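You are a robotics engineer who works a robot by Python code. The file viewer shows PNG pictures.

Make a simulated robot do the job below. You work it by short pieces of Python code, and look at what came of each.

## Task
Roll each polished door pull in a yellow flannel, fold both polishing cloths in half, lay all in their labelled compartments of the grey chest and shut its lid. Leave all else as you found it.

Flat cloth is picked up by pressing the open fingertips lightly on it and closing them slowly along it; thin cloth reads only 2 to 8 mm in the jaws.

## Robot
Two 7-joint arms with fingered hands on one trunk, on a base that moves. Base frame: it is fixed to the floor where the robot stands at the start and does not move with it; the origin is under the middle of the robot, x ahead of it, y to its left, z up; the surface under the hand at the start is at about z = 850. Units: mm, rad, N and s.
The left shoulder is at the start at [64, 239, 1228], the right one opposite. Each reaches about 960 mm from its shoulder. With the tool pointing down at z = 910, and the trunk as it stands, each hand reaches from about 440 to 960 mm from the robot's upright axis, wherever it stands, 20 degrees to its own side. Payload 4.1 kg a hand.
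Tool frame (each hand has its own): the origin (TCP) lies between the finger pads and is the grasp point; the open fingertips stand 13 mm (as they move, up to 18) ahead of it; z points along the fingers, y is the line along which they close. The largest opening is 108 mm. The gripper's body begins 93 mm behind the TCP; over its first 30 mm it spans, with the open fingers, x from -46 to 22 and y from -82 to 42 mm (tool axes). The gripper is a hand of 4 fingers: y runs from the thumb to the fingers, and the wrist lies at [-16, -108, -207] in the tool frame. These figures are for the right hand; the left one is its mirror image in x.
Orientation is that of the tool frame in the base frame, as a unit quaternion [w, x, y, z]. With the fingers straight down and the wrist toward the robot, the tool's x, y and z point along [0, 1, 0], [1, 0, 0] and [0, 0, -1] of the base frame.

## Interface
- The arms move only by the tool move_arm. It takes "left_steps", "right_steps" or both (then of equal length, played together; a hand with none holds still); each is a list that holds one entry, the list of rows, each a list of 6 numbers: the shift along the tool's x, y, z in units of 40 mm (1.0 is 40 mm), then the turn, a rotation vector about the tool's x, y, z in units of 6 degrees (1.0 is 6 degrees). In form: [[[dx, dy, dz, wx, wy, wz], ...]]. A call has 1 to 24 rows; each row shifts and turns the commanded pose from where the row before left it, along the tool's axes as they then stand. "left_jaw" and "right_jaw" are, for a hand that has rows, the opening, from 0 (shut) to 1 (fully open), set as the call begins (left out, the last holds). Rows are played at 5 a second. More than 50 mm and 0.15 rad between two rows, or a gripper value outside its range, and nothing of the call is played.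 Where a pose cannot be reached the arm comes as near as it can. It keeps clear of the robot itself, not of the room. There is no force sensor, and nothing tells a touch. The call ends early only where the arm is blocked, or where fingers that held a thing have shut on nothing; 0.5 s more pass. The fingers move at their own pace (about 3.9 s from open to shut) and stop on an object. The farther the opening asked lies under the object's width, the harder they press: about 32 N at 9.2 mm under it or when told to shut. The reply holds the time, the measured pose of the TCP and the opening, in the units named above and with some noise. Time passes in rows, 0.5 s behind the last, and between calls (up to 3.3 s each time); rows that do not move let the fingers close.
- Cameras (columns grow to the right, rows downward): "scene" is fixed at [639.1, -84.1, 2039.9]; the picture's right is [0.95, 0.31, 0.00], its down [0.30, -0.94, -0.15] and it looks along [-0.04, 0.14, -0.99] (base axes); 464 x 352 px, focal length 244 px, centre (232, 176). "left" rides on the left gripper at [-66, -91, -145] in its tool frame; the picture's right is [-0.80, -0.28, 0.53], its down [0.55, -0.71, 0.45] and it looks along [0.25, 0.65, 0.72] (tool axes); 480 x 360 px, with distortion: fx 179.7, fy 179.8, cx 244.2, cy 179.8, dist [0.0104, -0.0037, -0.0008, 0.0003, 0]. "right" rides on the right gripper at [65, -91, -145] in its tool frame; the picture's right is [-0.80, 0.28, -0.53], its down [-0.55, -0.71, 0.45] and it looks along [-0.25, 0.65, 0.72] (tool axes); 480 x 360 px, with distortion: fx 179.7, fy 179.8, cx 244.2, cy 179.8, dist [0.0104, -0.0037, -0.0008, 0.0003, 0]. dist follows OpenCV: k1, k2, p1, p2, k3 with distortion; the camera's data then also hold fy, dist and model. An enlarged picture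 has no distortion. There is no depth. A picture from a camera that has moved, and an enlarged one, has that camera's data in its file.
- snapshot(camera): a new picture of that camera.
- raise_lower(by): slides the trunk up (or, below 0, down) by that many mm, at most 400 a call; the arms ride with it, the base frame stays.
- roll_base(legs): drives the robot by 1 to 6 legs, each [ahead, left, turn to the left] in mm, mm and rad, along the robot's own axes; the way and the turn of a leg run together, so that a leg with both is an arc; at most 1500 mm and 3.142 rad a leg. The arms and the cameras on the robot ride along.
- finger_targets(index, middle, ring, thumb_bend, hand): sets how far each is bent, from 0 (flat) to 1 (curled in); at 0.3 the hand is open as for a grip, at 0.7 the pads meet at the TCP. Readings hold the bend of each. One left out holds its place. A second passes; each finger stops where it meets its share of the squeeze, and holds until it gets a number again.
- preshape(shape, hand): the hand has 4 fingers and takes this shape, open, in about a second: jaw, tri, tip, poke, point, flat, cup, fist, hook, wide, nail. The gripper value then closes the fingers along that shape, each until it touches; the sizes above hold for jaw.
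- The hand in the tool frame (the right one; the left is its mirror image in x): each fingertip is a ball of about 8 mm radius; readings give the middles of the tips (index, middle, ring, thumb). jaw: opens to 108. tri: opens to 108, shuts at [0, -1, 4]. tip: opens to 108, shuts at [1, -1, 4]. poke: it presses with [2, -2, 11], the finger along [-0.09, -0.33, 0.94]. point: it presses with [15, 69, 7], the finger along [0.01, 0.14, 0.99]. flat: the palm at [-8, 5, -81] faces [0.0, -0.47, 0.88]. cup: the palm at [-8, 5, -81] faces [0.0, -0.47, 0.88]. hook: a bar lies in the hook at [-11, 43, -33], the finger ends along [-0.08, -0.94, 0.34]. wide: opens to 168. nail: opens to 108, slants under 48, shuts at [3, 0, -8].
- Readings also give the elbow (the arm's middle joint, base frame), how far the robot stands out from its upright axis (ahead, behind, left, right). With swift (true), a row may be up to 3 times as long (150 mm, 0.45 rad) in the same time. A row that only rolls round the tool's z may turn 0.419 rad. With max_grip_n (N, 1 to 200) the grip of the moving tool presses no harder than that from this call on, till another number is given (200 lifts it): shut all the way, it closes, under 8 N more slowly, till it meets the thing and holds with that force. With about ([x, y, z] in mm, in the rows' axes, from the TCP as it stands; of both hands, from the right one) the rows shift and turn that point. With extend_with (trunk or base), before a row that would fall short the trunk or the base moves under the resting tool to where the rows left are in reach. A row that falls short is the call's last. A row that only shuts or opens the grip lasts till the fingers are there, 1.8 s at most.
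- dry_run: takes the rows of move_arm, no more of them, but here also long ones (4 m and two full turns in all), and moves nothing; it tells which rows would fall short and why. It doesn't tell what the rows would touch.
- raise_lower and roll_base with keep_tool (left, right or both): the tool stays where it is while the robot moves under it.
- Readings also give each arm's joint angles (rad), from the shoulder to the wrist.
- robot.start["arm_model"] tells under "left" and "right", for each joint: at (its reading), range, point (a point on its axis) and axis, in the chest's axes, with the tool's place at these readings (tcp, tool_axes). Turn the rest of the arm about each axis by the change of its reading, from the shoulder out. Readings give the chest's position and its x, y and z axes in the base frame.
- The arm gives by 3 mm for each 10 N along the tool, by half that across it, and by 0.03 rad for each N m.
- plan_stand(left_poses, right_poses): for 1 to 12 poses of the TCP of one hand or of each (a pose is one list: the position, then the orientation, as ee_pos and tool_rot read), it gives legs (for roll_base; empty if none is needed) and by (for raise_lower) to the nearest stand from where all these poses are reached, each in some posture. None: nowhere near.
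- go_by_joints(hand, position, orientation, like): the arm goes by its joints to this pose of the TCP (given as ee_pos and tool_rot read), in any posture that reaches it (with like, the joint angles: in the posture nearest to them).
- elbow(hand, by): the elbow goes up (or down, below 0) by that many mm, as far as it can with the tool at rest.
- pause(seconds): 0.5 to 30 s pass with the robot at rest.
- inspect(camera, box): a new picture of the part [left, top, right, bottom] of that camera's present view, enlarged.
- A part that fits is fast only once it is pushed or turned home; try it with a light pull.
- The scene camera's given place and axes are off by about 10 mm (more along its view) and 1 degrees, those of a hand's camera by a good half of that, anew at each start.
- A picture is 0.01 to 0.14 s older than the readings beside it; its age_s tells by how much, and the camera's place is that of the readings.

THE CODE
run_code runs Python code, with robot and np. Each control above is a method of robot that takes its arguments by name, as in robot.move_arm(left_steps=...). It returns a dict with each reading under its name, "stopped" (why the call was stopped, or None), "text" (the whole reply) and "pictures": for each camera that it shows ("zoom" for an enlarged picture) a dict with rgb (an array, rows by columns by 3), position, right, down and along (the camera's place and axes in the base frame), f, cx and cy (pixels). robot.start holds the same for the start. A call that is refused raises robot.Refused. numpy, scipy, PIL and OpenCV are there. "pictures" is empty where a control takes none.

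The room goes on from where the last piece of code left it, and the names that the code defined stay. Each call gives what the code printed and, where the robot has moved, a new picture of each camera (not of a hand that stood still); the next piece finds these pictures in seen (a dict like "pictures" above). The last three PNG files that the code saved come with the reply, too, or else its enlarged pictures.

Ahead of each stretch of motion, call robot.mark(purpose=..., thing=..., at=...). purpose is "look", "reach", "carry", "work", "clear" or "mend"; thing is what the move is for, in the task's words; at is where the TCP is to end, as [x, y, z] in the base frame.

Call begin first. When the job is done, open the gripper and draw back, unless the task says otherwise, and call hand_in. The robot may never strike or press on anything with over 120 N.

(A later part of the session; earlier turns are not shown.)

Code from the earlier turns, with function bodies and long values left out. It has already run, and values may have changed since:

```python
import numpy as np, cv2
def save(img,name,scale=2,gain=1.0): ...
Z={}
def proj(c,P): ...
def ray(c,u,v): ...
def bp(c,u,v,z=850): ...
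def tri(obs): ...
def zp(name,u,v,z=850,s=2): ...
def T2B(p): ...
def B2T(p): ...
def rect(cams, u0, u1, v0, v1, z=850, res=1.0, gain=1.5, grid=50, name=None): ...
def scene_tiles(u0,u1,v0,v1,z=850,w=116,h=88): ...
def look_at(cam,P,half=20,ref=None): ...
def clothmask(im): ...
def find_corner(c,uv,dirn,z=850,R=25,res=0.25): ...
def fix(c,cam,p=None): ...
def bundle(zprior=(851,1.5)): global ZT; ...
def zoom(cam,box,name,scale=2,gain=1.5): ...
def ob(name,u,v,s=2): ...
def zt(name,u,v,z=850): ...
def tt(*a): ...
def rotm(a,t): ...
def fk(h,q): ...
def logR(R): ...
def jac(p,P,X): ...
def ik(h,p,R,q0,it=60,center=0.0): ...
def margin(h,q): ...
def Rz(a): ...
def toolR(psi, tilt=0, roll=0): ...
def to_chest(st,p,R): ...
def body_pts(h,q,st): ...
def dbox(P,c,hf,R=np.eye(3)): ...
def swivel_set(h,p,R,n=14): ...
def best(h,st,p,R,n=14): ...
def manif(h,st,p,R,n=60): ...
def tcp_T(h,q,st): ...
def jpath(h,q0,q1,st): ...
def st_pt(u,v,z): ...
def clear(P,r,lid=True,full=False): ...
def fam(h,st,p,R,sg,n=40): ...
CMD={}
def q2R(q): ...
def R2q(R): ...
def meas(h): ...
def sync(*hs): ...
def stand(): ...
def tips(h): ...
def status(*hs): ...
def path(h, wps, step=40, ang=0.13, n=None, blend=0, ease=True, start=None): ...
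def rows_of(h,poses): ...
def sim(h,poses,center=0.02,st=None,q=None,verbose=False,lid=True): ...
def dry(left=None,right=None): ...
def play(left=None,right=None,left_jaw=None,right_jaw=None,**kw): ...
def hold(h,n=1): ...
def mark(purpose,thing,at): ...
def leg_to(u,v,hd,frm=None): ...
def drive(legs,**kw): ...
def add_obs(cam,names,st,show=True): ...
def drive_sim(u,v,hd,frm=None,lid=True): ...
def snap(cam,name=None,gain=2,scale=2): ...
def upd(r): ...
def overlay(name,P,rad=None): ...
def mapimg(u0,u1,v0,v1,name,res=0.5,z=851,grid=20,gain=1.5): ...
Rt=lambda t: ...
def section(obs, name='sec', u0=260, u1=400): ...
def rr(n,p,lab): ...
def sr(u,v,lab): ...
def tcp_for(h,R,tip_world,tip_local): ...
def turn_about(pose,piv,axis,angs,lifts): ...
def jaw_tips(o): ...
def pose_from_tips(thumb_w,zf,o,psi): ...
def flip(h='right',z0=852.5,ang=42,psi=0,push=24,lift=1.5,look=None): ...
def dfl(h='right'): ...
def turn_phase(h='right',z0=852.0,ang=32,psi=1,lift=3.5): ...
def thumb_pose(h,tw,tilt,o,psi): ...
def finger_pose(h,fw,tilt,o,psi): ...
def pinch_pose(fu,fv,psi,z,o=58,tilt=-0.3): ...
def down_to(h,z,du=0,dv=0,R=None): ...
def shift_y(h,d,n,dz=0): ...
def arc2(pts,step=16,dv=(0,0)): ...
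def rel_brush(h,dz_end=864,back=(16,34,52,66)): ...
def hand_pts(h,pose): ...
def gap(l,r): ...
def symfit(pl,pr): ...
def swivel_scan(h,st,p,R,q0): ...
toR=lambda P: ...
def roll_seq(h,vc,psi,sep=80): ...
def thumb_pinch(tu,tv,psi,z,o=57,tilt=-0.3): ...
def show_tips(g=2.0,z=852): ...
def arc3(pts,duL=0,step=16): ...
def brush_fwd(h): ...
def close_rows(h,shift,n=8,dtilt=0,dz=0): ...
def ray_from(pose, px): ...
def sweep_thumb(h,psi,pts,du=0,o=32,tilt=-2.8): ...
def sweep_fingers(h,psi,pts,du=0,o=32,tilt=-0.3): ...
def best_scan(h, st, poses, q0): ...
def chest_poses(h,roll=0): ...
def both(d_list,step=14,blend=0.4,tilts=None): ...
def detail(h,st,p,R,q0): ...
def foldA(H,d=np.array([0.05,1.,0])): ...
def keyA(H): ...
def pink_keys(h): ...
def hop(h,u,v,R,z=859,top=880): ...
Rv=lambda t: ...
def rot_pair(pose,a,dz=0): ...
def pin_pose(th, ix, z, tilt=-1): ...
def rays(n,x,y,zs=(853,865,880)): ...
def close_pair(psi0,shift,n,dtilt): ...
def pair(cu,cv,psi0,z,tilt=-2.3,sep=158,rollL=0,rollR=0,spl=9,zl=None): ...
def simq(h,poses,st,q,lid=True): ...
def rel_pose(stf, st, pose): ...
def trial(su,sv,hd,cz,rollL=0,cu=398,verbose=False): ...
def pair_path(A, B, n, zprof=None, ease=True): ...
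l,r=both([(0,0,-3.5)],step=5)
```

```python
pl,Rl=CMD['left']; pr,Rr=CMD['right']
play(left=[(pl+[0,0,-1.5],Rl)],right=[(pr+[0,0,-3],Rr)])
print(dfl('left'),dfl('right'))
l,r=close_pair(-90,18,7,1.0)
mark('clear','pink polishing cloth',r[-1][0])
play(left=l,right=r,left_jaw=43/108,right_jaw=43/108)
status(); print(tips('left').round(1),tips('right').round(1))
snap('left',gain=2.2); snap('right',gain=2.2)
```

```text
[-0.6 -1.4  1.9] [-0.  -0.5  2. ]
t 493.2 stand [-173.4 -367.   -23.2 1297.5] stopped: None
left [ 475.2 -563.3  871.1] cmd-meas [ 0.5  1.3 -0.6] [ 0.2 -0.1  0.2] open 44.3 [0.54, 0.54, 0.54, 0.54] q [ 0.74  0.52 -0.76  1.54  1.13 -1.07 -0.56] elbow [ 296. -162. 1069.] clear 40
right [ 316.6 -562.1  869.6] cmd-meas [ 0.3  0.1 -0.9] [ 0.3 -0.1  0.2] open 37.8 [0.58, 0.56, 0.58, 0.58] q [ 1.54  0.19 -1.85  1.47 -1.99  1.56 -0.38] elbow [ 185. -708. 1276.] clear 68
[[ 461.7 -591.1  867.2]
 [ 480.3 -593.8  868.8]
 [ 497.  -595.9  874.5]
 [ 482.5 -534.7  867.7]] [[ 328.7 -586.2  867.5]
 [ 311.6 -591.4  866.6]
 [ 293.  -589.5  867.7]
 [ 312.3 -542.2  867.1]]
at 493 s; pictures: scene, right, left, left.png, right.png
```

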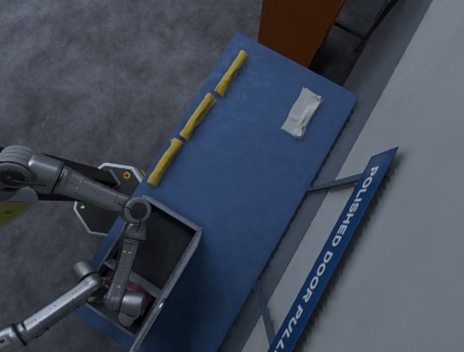

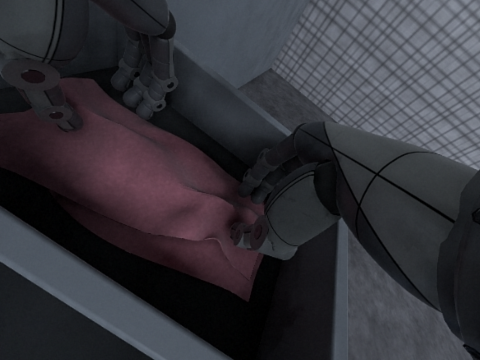

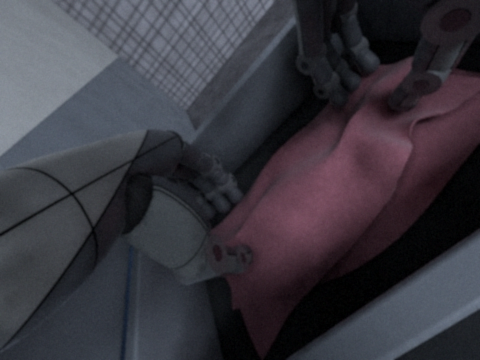

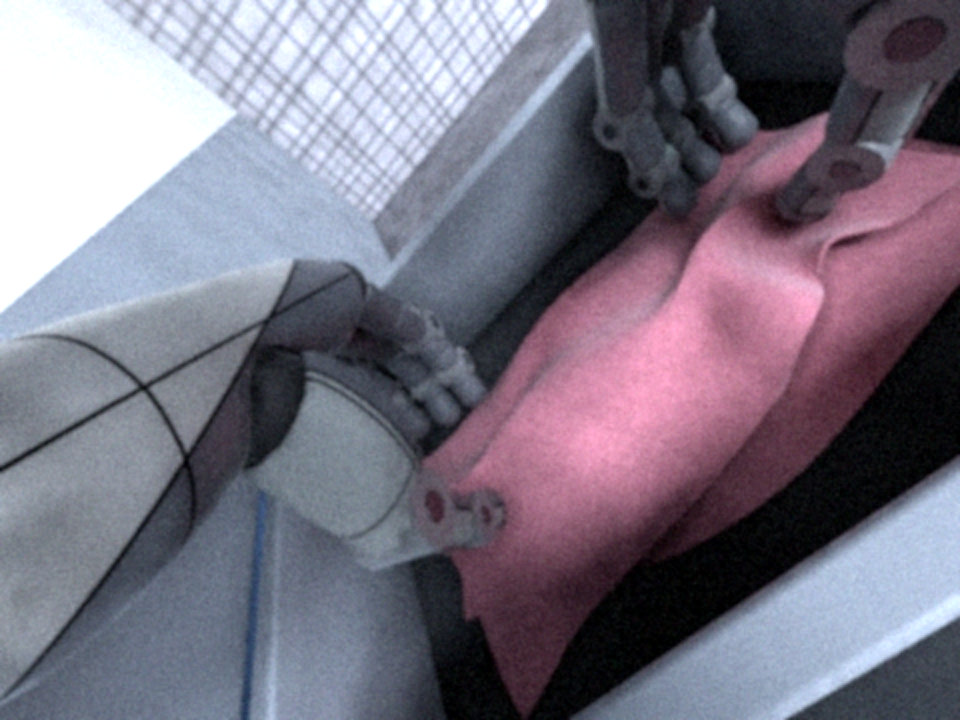

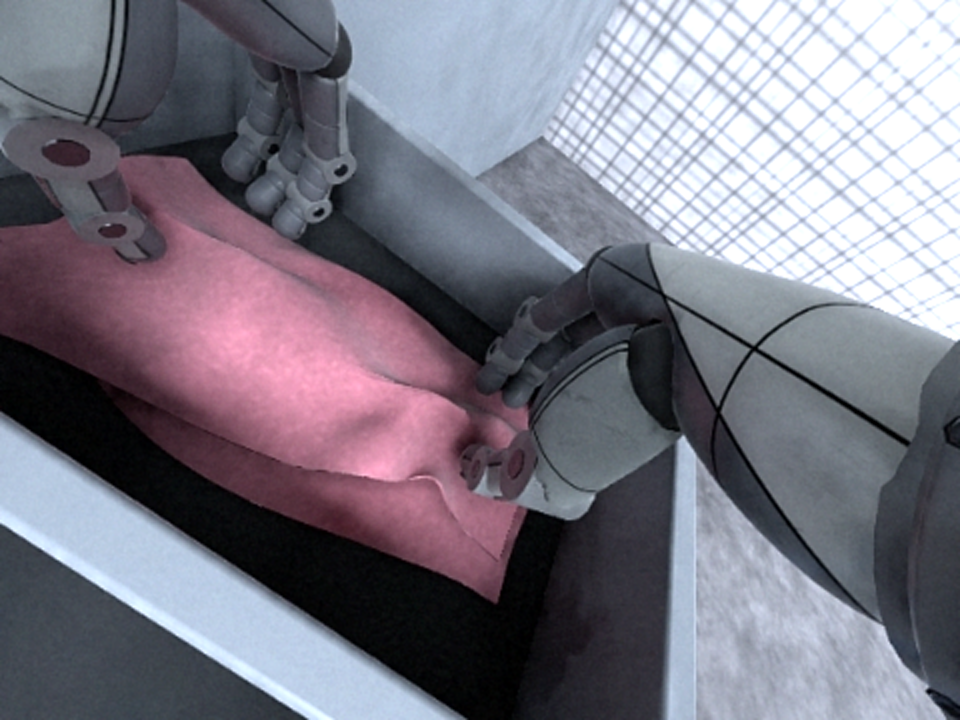

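```python
pl,Rl=CMD['left']; pr,Rr=CMD['right']
r=[(pr+[0,2.5*(i+1),-0.7],Rr) for i in range(3)]; l=[(pl+[0,2.0*(i+1),-0.7],Rl) for i in range(3)]
l+=path('left',[(l[-1][0]+[0,0,10],Rl),(np.array([473,-545,935.]),Rl)],n=6,start=l[-1],blend=0.2)
r+=path('right',[(r[-1][0]+[0,0,10],Rr),(np.array([315,-545,935.]),Rr)],n=6,start=r[-1],blend=0.2)
mark('clear','pink polishing cloth',r[-1][0])
play(left=l,right=r,right_jaw=54/108)
status()
snap('left',gain=2.4); snap('right',gain=2.4)
```

```text
t 495.6 stand [-172.8 -366.9  -23.2 1297.5] stopped: None
left [ 473.2 -546.   934.8] cmd-meas [-0.2  1.   0.2] [ 0.2 -0.1  0.2] open 44.5 [0.54, 0.54, 0.54, 0.53] q [ 0.76  0.6  -0.71  1.69  1.17 -1.17 -0.47] elbow [ 310. -139. 1091.] clear 49
right [ 315.4 -545.2  934.8] cmd-meas [-0.4  0.2  0.2] [0.3 0.  0.2] open 54.4 [0.5, 0.5, 0.5, 0.51] q [ 1.64  0.22 -1.78  1.56 -1.9   1.63 -0.38] elbow [ 188. -707. 1321.] clear 133
at 496 s; pictures: scene, right, left, left.png, right.png
```

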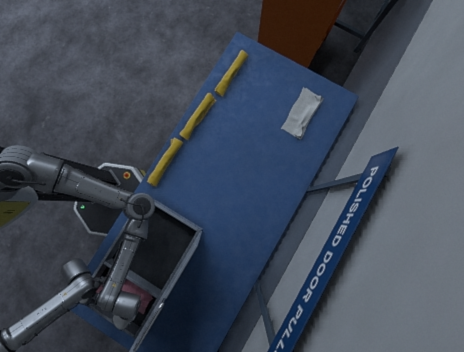

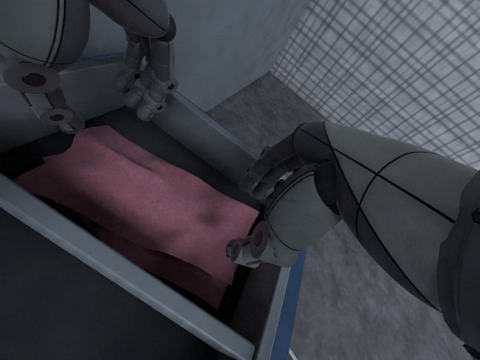

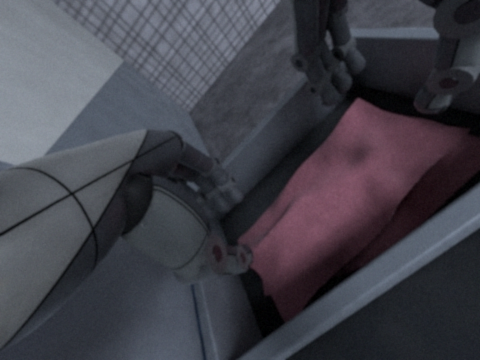

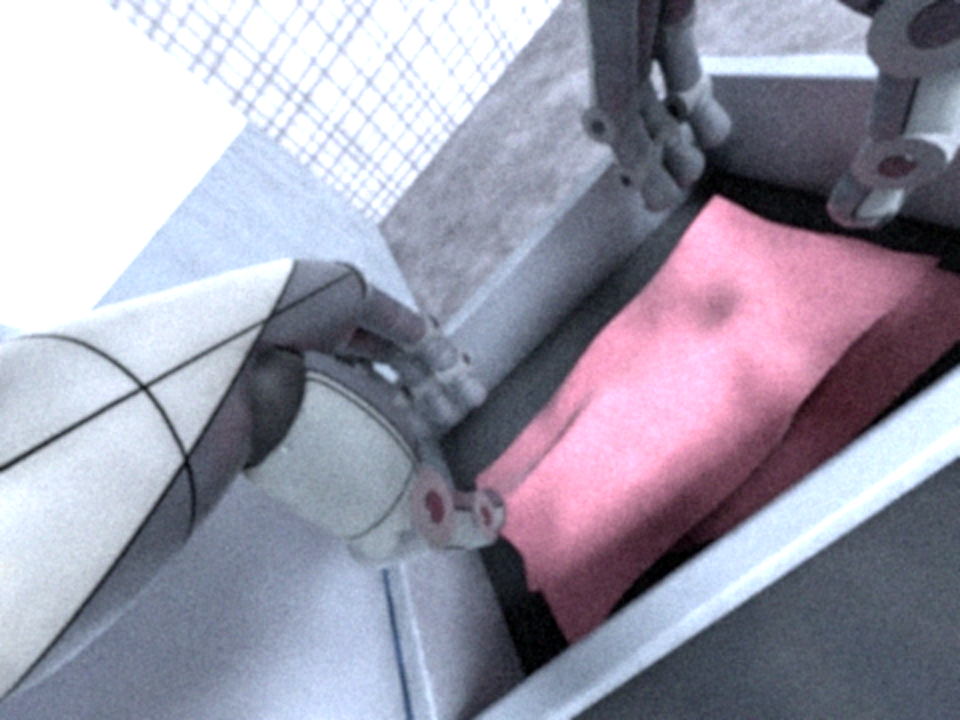

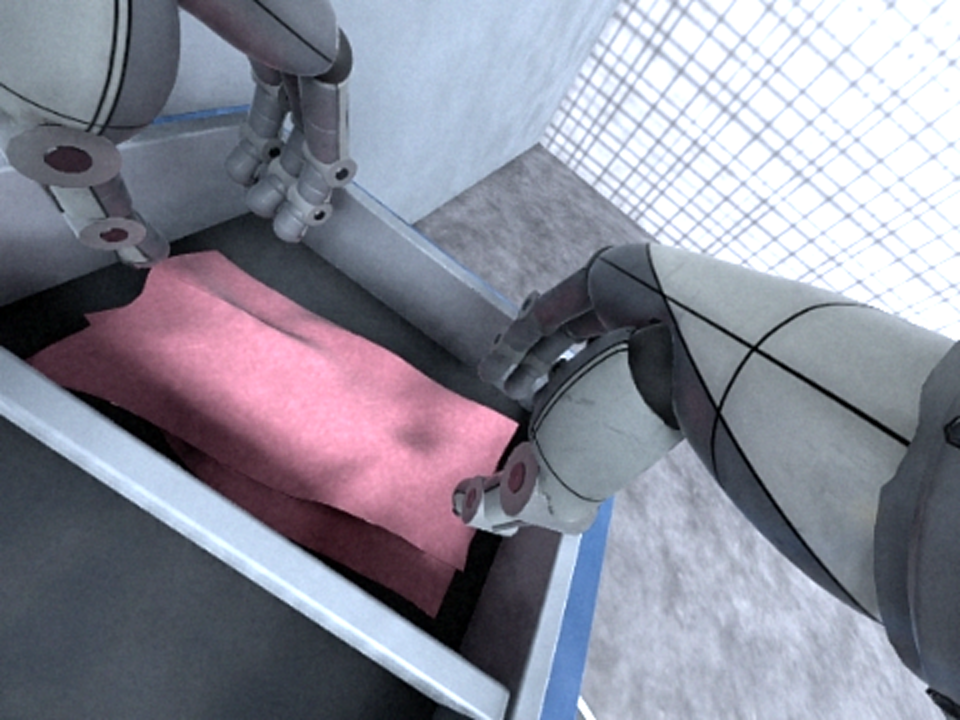

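```python
print('foldR',tt(('left',718,195),('right',519,423)))
print('topR',tt(('left',941,258),('right',463,571)))
print('botR',zt('right',434,617,860))
print('botL',tt(('left',528,590),('right',83,314)))
print('foldL',tt(('left',476,480),('right',215,251)))
print('topL ~',zt('right',25,360,861),zt('left',570,642,861))
print('flute',tt(('left',803,405),('right',295,495)))
print('bottom edge',zt('right',250,515,860),zt('right',165,432,860),zt('left',700,545,860))
zoom('right',(0,110,270,312),'zr',gain=2.4)
```

```text
foldR (array([ 287. , -598.7,  881.2]), array([0.9, 0.9]))
topR (array([ 276.2, -502.5,  866.6]), array([0.1, 0.1]))
botR [ 278.6 -478.1  860. ]
botL (array([ 513.6, -501.4,  869.3]), array([0.5, 0.5]))
foldL (array([ 516.2, -575.7,  868.5]), array([0.1, 0.1]))
topL ~ [ 510.7 -472.8  861. ] [ 508.9 -474.6  861. ]
flute (array([ 368.9, -477.2,  920.4]), array([1.1, 1.1]))
bottom edge [ 385.7 -471.   860. ] [ 444.3 -480.1  860. ] [ 429.2 -474.7  860. ]
at 496 s; pictures: zr.png
```

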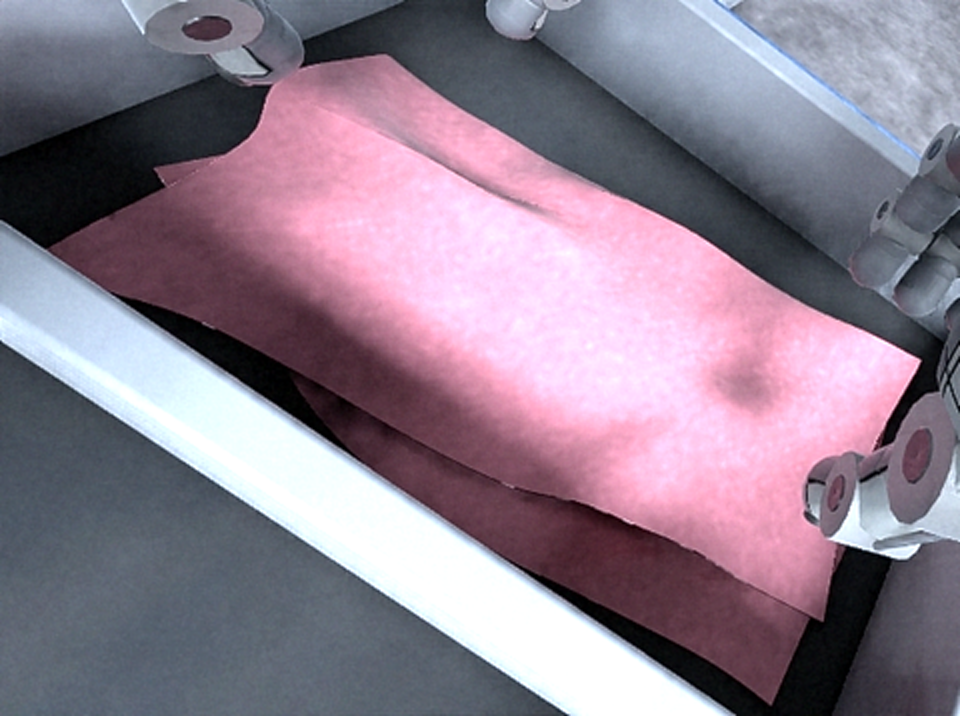

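```python
zoom('right',(15,115,135,205),'zr',gain=2.6); zoom('left',(215,215,345,335),'zl',gain=2.6); mapimg(440,580,-650,-440,'m',res=0.25,z=868,gain=2.2)
```

```text
at 496 s; pictures: zr.png, zl.png, m.png
```

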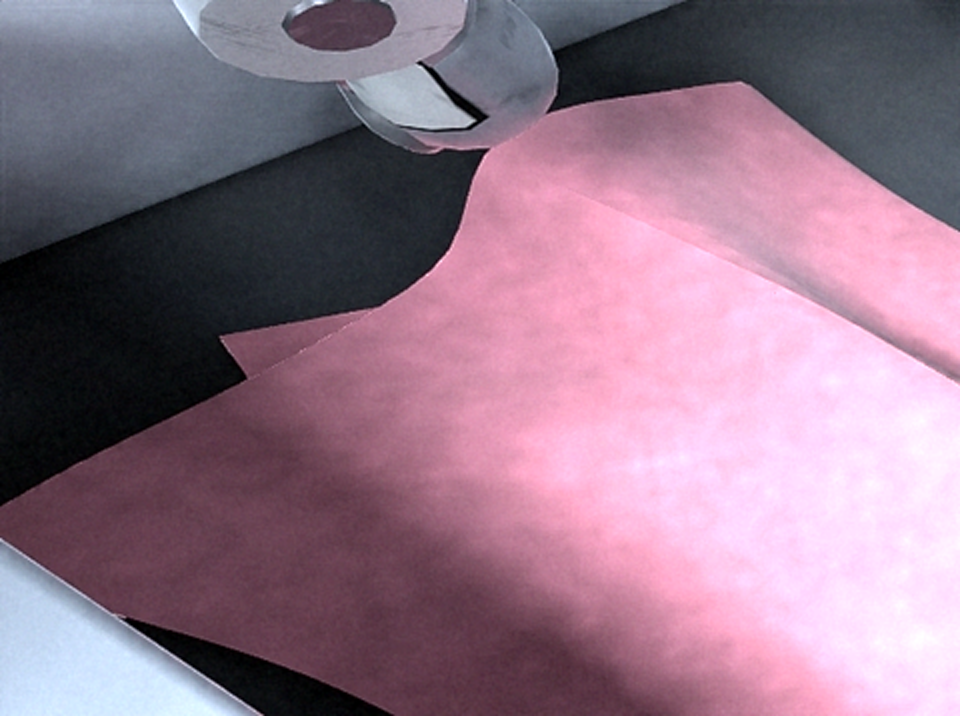

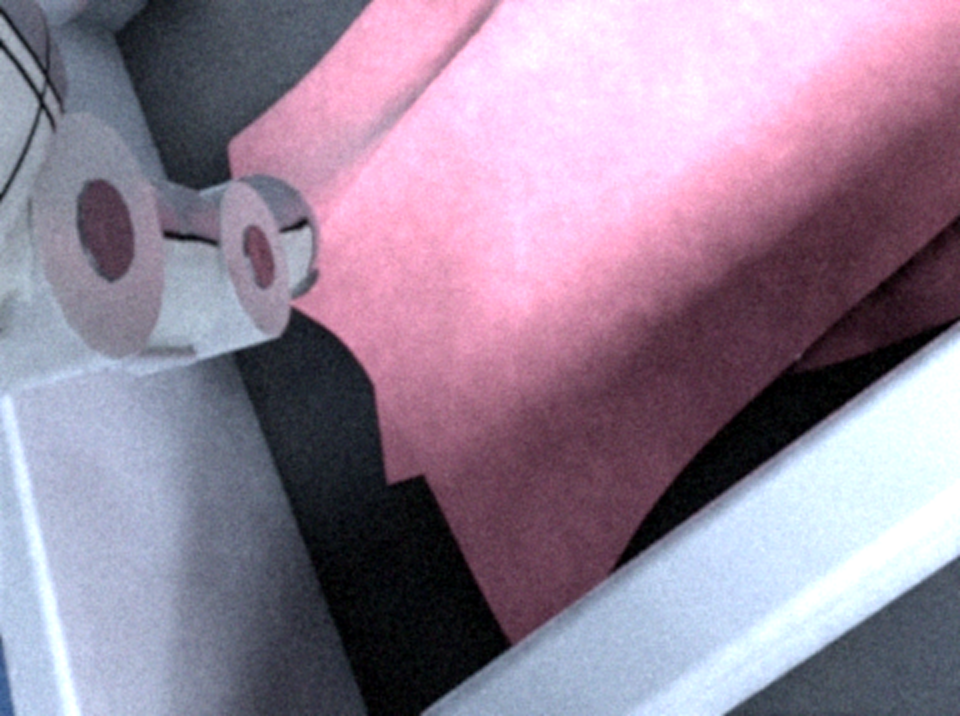

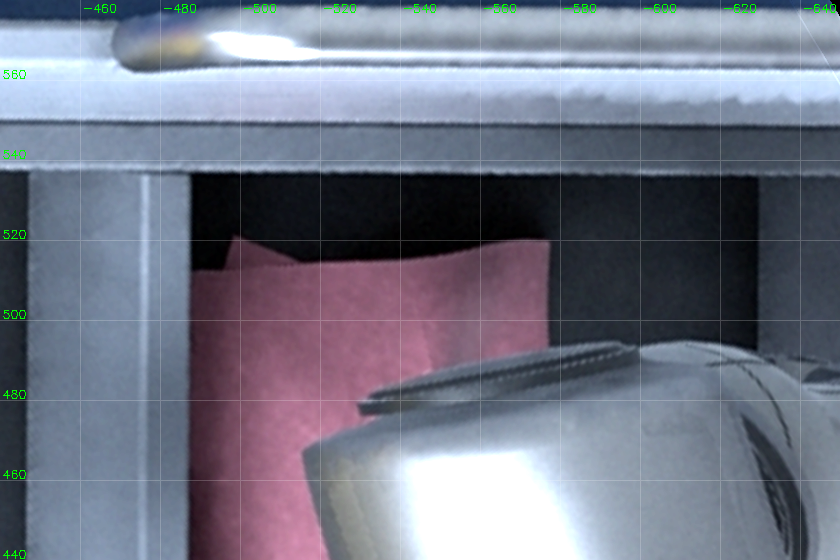

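```python
def ray(n,x,y):
    a=zt(n,x,y,850); b=zt(n,x,y,950); return a,(b-a)/100
def on_u(n,x,y,u):
    a,d=ray(n,x,y); t=(u-a[0])/d[0]; return (a+d*t).round(1)
sc=B2T(fix(Z['scene'],'scene')['position'])
# scene edge (at z=868): v->u
ev=np.array([-488,-516,-540,-556,-570,-577]); eu=np.array([512.5,514.5,515.5,517.5,520,520])
for x,y in [(0,505),(245,380),(385,305),(440,265),(465,210),(485,155),(550,113),(640,95),(745,83)]:
    a,d=ray('zr',x,y); best=None
    for t in np.arange(0,70,0.25):
        P=a+d*t; Q=sc+(P-sc)*(868-sc[2])/(P[2]-sc[2]); e=abs(Q[0]-(np.interp(-Q[1],-ev,eu)-3))
        if best is None or e<best[0]: best=(e,P.round(1))
    print(x,y,best[1])
print('topL',zt('zl',541,682,860), 'botL',tt(('zl',386,484),('zr',219,336)))
```

```text
Traceback (most recent call last):
  File "code3", line 17, in bp
    d=ray(c,u,v); return c['position']+d*(z-c['position'][2])/d[2]
  File "code235", line 2, in ray
    a=zt(n,x,y,850); b=zt(n,x,y,950); return a,(b-a)/100
  File "code10", line 12, in zt
    def zt(name,u,v,z=850): return B2T(bp(*ob(name,u,v),z)).round(1)
                                           ~~^^^^^^^^^^
  File "code10", line 11, in ob
    def ob(name,u,v,s=2): return (fix(Z[name],ZC[name]),(u+0.5)/s-0.5,(v+0.5)/s-0.5)
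                                      ~^^^^^^
TypeError: unhashable type: 'dict'
at 496 s; pictures: none, as the robot has not moved
```

```python
import linecache
src=''.join(linecache.getlines('code3'))
exec(src[src.index('def ray'):src.index('def bp')])
def rayT(n,x,y):
    a=zt(n,x,y,850); b=zt(n,x,y,950); return a,(b-a)/100
for x,y in [(0,505),(245,380),(385,305),(440,265),(465,210),(485,155),(550,113),(640,95),(745,83)]:
    a,d=rayT('zr',x,y); best=None
    for t in np.arange(0,70,0.25):
        P=a+d*t; Q=sc+(P-sc)*(868-sc[2])/(P[2]-sc[2]); e=abs(Q[0]-(np.interp(-Q[1],-ev,eu)-3))
        if best is None or e<best[0]: best=(e,P.round(1))
    print(x,y,best[1])
print('topL',zt('zl',541,682,860), 'botL',tt(('zl',386,484),('zr',219,336)))
```

```text
0 505 [ 509.1 -474.3  863.8]
245 380 [ 509.8 -499.9  864. ]
385 305 [ 511.  -517.5  863.8]
440 265 [ 511.6 -525.6  865.5]
465 210 [ 512.7 -531.3  872. ]
485 155 [ 514.  -536.5  878.5]
550 113 [ 515.5 -546.9  879.2]
640 95 [ 516.5 -560.6  874.2]
745 83 [ 516.9 -577.9  866.8]
topL [ 508.  -467.1  860. ] botL (array([ 516.4, -502.2,  864.6]), array([0., 0.]))
at 496 s; pictures: none, as the robot has not moved
```

```python
Rm=toolR(-110,-5,14)
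# fingertip offsets of the left hand in its tool frame, as read now (opening 44.5)
pm,Rme=meas('left'); tl=(tips('left')-pm)@Rme; print(tl.round(1))
o_m=52; th=tl[3]+[0.4,-(o_m-44.5)/2,0]; ix=tl[0]+[0,(o_m-44.5)/2,0]
pT=np.array([515,-505,867.5])-Rm@th; print(pT,(pT+Rm@ix).round(1),(pT+Rm@(tl[1]+[0,4,0])).round(1),(pT+Rm@(tl[2]+[0,4,0])).round(1))
l=path('left',[(pT+[-6,-2,42],Rm),(pT+[0,0,18],Rm)],step=14,ang=0.08,blend=0.3)
print(gap(l,hold('right',1)).min()); sim('left',l+[(pT,Rm)],center=0,verbose=True)
```

```text
[[ -9.3  29.5   3.8]
 [  9.6  29.2   4.1]
 [ 26.9  28.7   0.1]
 [  2.4 -29.5   2.9]]
[ 500.52254434 -534.78174507  872.52627481] [ 481.4 -563.6  869.5] [ 498.8 -569.5  873.8] [ 514.1 -573.8  881.8]
24.0
[ 476. -544.  932.] [ 0.76  0.6  -0.71  1.67  1.18 -1.15 -0.53] ez 1090 clr 44 0.001
[ 483. -541.  925.] [ 0.74  0.61 -0.71  1.65  1.22 -1.11 -0.64] ez 1089 clr 37 0.0
[ 490. -538.  919.] [ 0.74  0.62 -0.7   1.62  1.26 -1.08 -0.76] ez 1087 clr 31 0.0
[ 496. -536.  910.] [ 0.73  0.62 -0.7   1.6   1.28 -1.06 -0.85] ez 1085 clr 24 0.0
[ 499. -535.  897.] [ 0.72  0.61 -0.7   1.57  1.29 -1.04 -0.88] ez 1082 clr 20 0.001
[ 501. -535.  891.] [ 0.72  0.6  -0.71  1.55  1.29 -1.04 -0.9 ] ez 1080 clr 18 0.0
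[ 501. -535.  873.] [ 0.71  0.58 -0.72  1.51  1.29 -1.01 -0.93] ez 1074 clr 16 0.0
left sim rows 7 err 0.001 min clear 16.0 min margin 0.85 q end [ 0.71  0.58 -0.72  1.51  1.29 -1.01 -0.93]
at 496 s; pictures: none, as the robot has not moved
```

```python
Rm=toolR(-110,-5.3,17)
pT=np.array([515,-505,867.5])-Rm@th; print(pT,(pT+Rm@ix).round(1))
l=path('left',[(pT+[-6,-2,42],Rm),(pT+[0,0,16],Rm)],step=14,ang=0.08,blend=0.3)
print(gap(l,hold('right',1)).min()); sim('left',l+[(pT,Rm)],center=0)
mark('mend','pink polishing cloth',l[-1][0])
play(left=l,left_jaw=o_m/108)
status(); print(tips('left').round(1))
zoom('right',(15,105,145,203),'zr',gain=2.6); t=tips('left'); overlay('zr',[np.r_[t[3][:2],860],np.r_[t[0][:2],862]],rad=2); overlay('zr',t,rad=8); snap('left',gain=2.4)
```

```text
[ 500.42528624 -534.73573314  872.51760836] [ 481.6 -563.7  869.3]
22.0
left sim rows 8 err 0.001 min clear 23.0 min margin 0.84 q end [ 0.68  0.59 -0.72  1.55  1.24 -0.97 -0.93]
t 497.4 stand [-173.  -366.9  -23.2 1297.5] stopped: None
left [ 500.5 -535.2  888.2] cmd-meas [-0.1  0.4  0.3] [0.  0.  0.1] open 50.6 [0.51, 0.51, 0.51, 0.53] q [ 0.7   0.61 -0.71  1.6   1.23 -0.99 -0.88] elbow [ 295. -122. 1074.] clear 28
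right [ 315.3 -545.2  934.6] cmd-meas [-0.3  0.2  0.4] [0.3 0.  0.2] open 54.4 [0.5, 0.5, 0.5, 0.51] q [ 1.64  0.22 -1.78  1.56 -1.9   1.63 -0.38] elbow [ 188. -707. 1321.] clear 133
[[ 481.9 -565.   884.9]
 [ 499.3 -569.6  890.1]
 [ 512.9 -574.9  899.5]
 [ 514.9 -504.5  882.7]]
at 497 s; pictures: scene, left, zr.png, left.png
```

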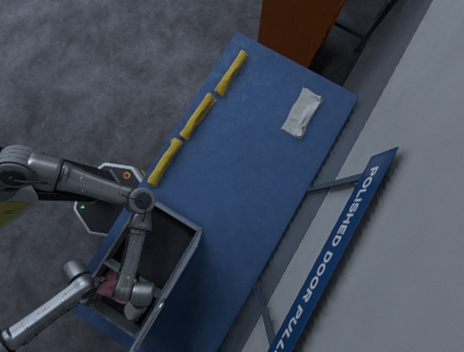

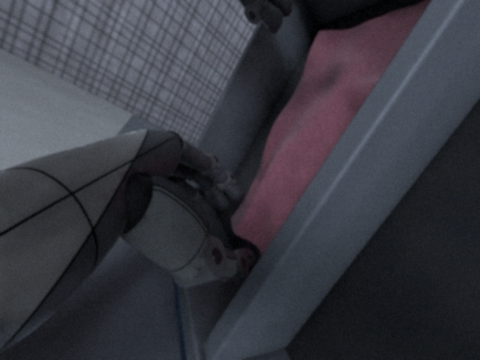

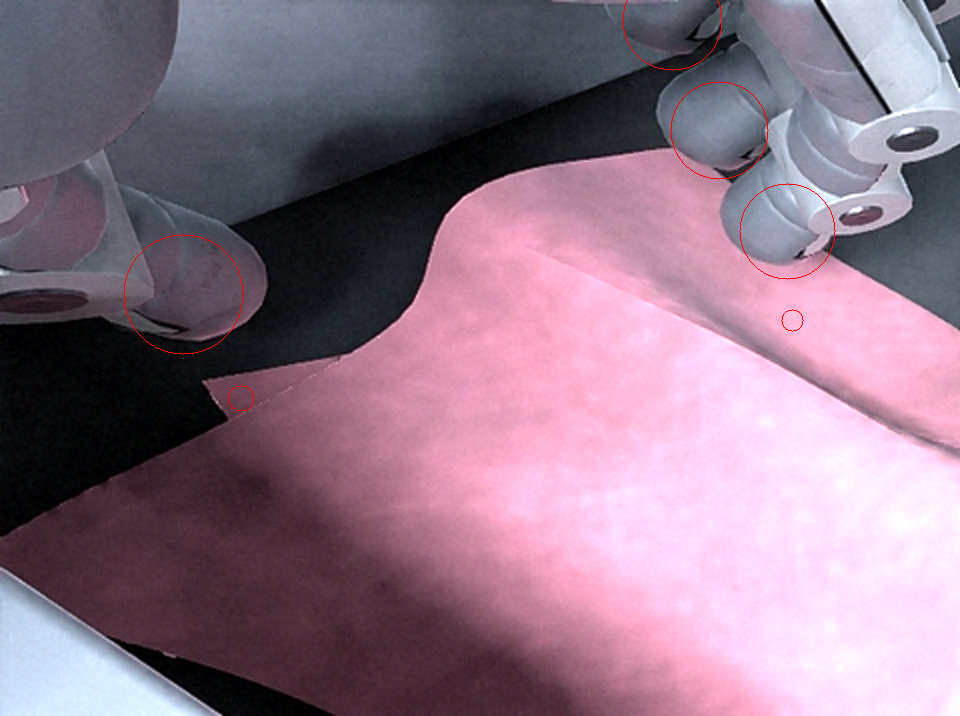

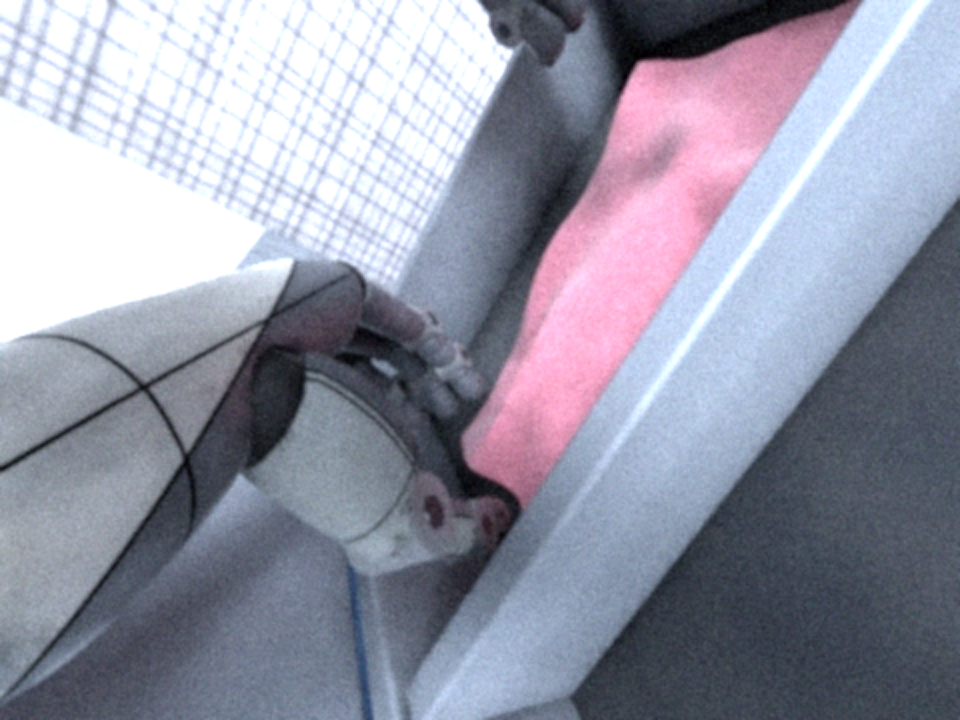

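```python
pT2=pT+[0.8,2.0,-2.0]
l=path('left',[(pT2+[0,0,7],Rm),(pT2,Rm)],step=7)
mark('mend','pink polishing cloth',pT2)
play(left=l)
status(); print(tips('left').round(1))
zoom('right',(15,105,145,203),'zr',gain=2.6)
```

```text
t 498.5 stand [-173.  -367.   -23.2 1297.5] stopped: None
left [ 501.4 -533.2  871.1] cmd-meas [-0.2  0.5 -0.6] [-0.1  0.2  0.1] open 50.6 [0.51, 0.51, 0.51, 0.53] q [ 0.68  0.6  -0.72  1.57  1.23 -0.97 -0.92] elbow [ 291. -123. 1068.] clear 25
right [ 315.2 -545.3  934.6] cmd-meas [-0.2  0.3  0.4] [0.3 0.  0.2] open 54.4 [0.5, 0.5, 0.5, 0.51] q [ 1.64  0.22 -1.78  1.56 -1.9   1.63 -0.38] elbow [ 188. -707. 1321.] clear 133
[[ 482.8 -563.1  867.7]
 [ 500.2 -567.7  873. ]
 [ 513.8 -573.   882.3]
 [ 515.6 -503.6  866.2]]
at 499 s; pictures: scene, left, zr.png
```

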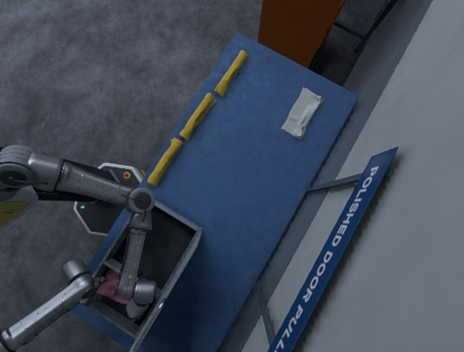

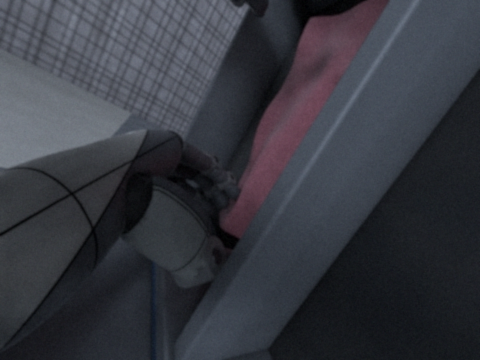

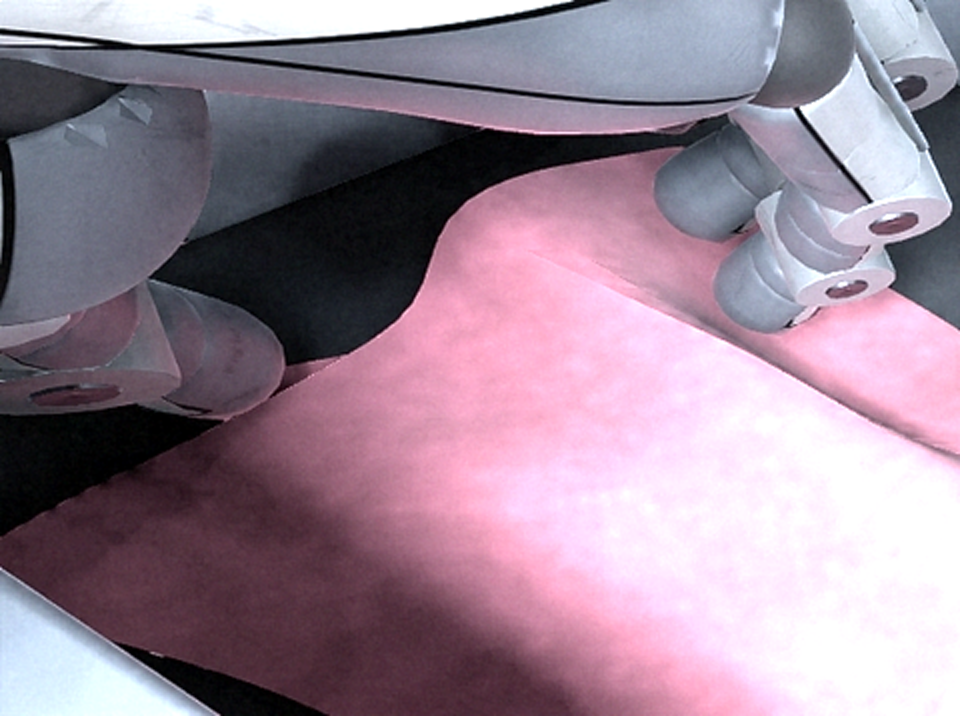

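```python
pT3=pT2+[0,0,-2.5]
play(left=[(pT3,Rm)]); print(dfl('left'))
thw=pT3+Rm@th
l=[]
for i in range(5):
    k=(i+1)/5; Rk=toolR(-110,-5.3+1.5*k,17); l.append((thw-Rk@(th+[1.2*k,-13*k,0]),Rk))
play(left=l,left_jaw=(o_m+26)/108)
status(); print(tips('left').round(1))
zoom('right',(15,105,175,225),'zr',gain=2.6)
```

```text
[-0.1 -0.8  2.8]
t 500.4 stand [-173.4 -366.9  -23.2 1297.5] stopped: None
left [ 495.4 -545.3  868.7] cmd-meas [ 0.2  0.6 -1. ] [-0.3  0.1  0.1] open 79.4 [0.41, 0.41, 0.41, 0.39] q [ 0.7   0.57 -0.75  1.56  1.18 -0.98 -0.87] elbow [ 292. -135. 1067.] clear 32
right [ 315.1 -545.   934.8] cmd-meas [-0.1  0.   0.2] [0.3 0.  0.2] open 54.4 [0.5, 0.5, 0.5, 0.51] q [ 1.64  0.22 -1.78  1.55 -1.9   1.63 -0.38] elbow [ 187. -706. 1321.] clear 133
[[ 473.3 -586.4  865. ]
 [ 489.4 -592.1  870.5]
 [ 504.8 -597.7  879.5]
 [ 518.9 -498.9  865.2]]
at 500 s; pictures: scene, left, zr.png
```

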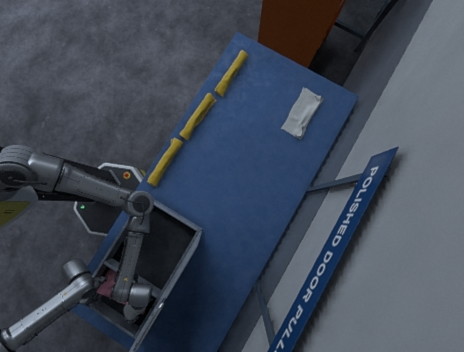

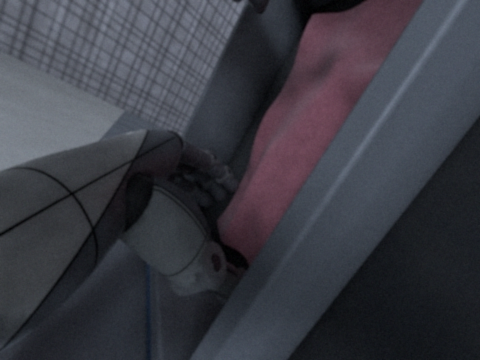

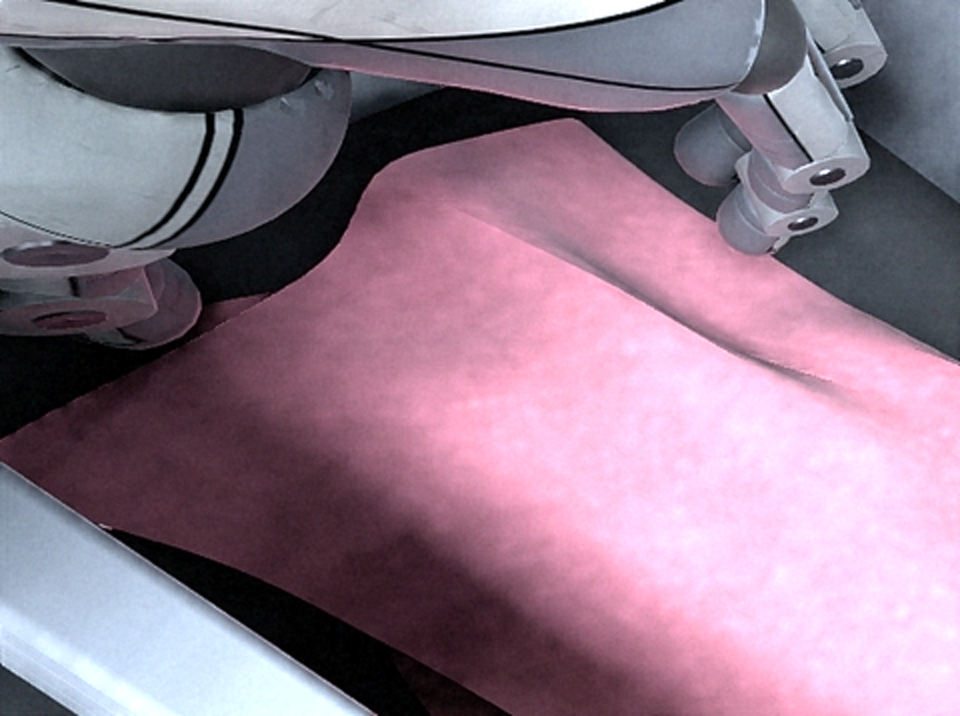

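```python
zoom('right',(40,170,240,320),'zr',gain=3.2); snap('right',gain=2.4); mapimg(260,560,-650,-440,'m',res=0.35,z=865,gain=2.2)
```

```text
at 500 s; pictures: zr.png, right.png, m.png
```

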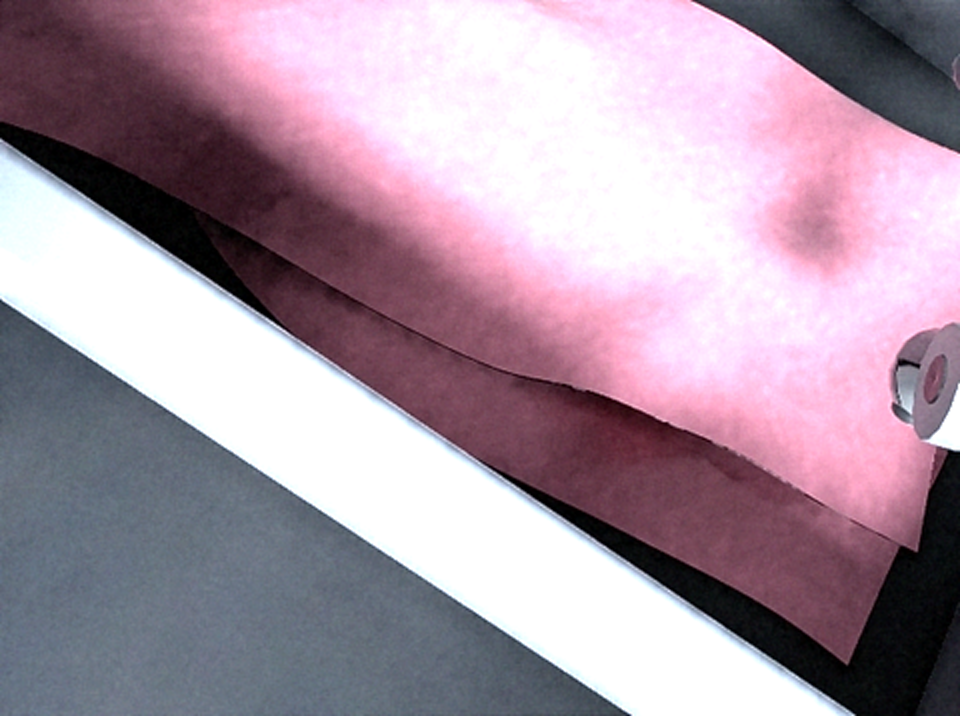

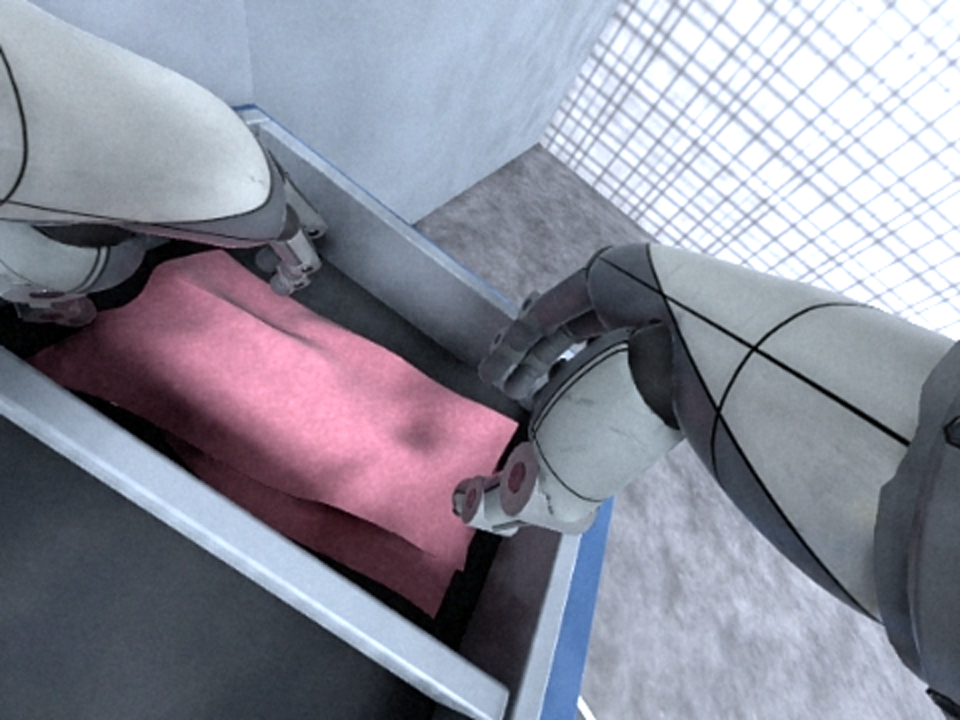

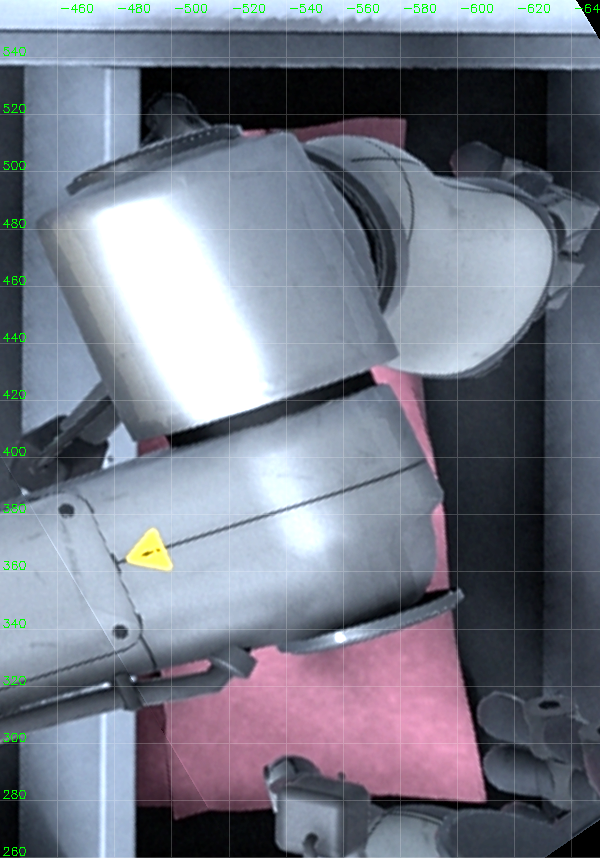

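```python
Rm=toolR(-110,-3.6,14)
pT=np.array([514.5,-505,866])-Rm@th; print(pT,(pT+Rm@ix).round(1))
p,R=CMD['left']
l=[(p+[0,0,6],R),(p+[0,0,14],R)]+path('left',[(pT+[0,0,17],Rm)],n=3,start=(p+[0,0,14],R))
sim('left',l+[(pT,Rm)],center=0)
mark('mend','pink polishing cloth',l[-1][0])
play(left=l[:2]); play(left=l[2:],left_jaw=o_m/108)
status(); t=tips('left'); print(t.round(1))
zoom('right',(15,105,145,203),'zr',gain=2.6); overlay('zr',[np.r_[t[3][:2]+[0,-3],859],np.r_[t[0][:2],861]],rad=2)
```

```text
[ 499.98390608 -534.88790283  870.22004522] [ 480.9 -563.6  866.4]
left sim rows 6 err 0.0 min clear 18.0 min margin 0.94 q end [ 0.72  0.58 -0.73  1.51  1.27 -1.02 -0.91]
t 502.4 stand [-172.9 -367.1  -23.2 1297.5] stopped: None
left [ 500.3 -535.8  887. ] cmd-meas [-0.3  1.   0.2] [-0.   0.1 -0.1] open 49.6 [0.52, 0.51, 0.51, 0.52] q [ 0.73  0.6  -0.73  1.56  1.25 -1.04 -0.86] elbow [ 301. -132. 1081.] clear 22
right [ 315.2 -545.3  934.5] cmd-meas [-0.2  0.3  0.5] [0.3 0.  0.2] open 54.4 [0.5, 0.5, 0.5, 0.51] q [ 1.64  0.22 -1.78  1.56 -1.9   1.63 -0.38] elbow [ 188. -707. 1321.] clear 133
[[ 482.6 -562.3  883.1]
 [ 498.4 -570.   886.9]
 [ 513.3 -576.1  895.2]
 [ 514.7 -506.9  883.1]]
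at 502 s; pictures: scene, left, zr.png
```

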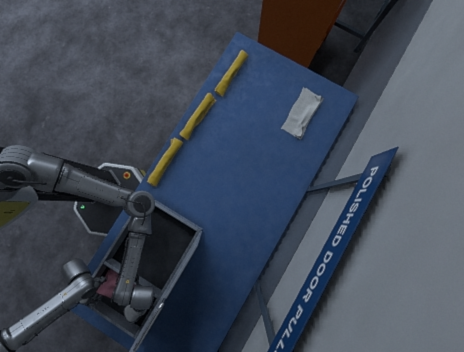

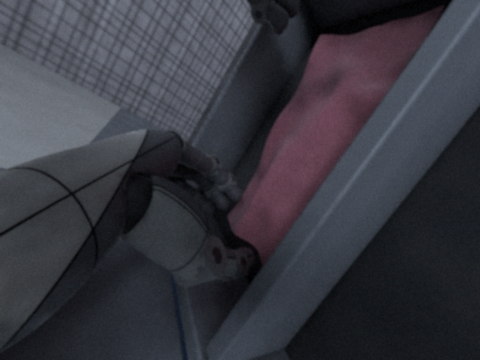

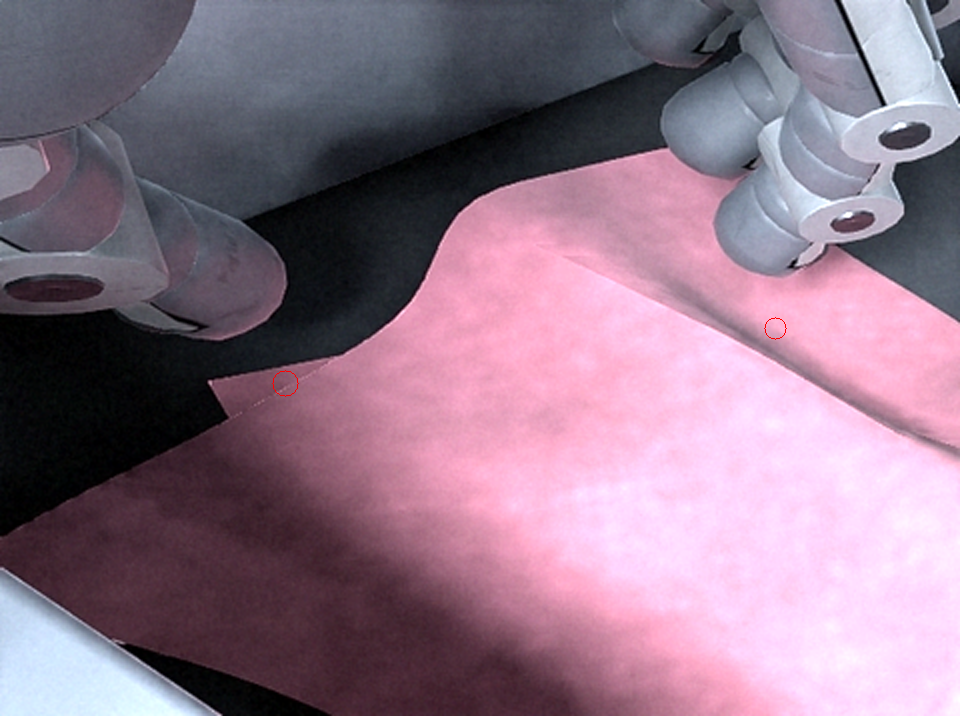

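```python
pT2=pT+[1.0,3.0,-3.2]
l=path('left',[(pT2+[0,0,7],Rm),(pT2,Rm)],step=7)
play(left=l); print(dfl('left'),tips('left').round(1))
zoom('right',(15,105,145,203),'za',gain=2.6)
ixw=pT2+Rm@ix
def stretch(o0,o1,n):
    out=[]
    for i in range(n):
        d=(o0+(o1-o0)*(i+1)/n)-o_m; Rk=toolR(-110+0.16*d,-3.6+0.04*d,14); out.append((ixw-Rk@(ix+[0,d/2,0]),Rk))
    return out
play(left=stretch(o_m,o_m+12,3),left_jaw=(o_m+12)/108)
status(); print(tips('left').round(1))
zoom('right',(15,105,145,203),'zr',gain=2.6)
```

```text
[-0.2 -1.   2.8] [[ 482.7 -561.6  865.8]
 [ 499.  -567.   869.6]
 [ 513.9 -573.1  877.9]
 [ 515.9 -501.3  866.1]]
t 504.8 stand [-173.7 -367.6  -23.2 1297.5] stopped: None
left [ 502.  -528.6  869.2] cmd-meas [-0.1  3.  -2.2] [-0.1  0.2  0.3] open 65.5 [0.45, 0.46, 0.46, 0.46] q [ 0.7   0.6  -0.73  1.55  1.23 -1.01 -0.86] elbow [ 295. -128. 1073.] clear 22
right [ 315.  -545.7  934.6] cmd-meas [0.  0.7 0.4] [0.3 0.  0.2] open 54.4 [0.5, 0.5, 0.5, 0.51] q [ 1.64  0.22 -1.78  1.55 -1.9   1.63 -0.38] elbow [ 187. -706. 1320.] clear 133
[[ 482.4 -565.4  866. ]
 [ 499.7 -569.7  870.6]
 [ 515.  -574.5  878.2]
 [ 519.2 -490.4  867.1]]
at 505 s; pictures: scene, left, za.png, zr.png
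```

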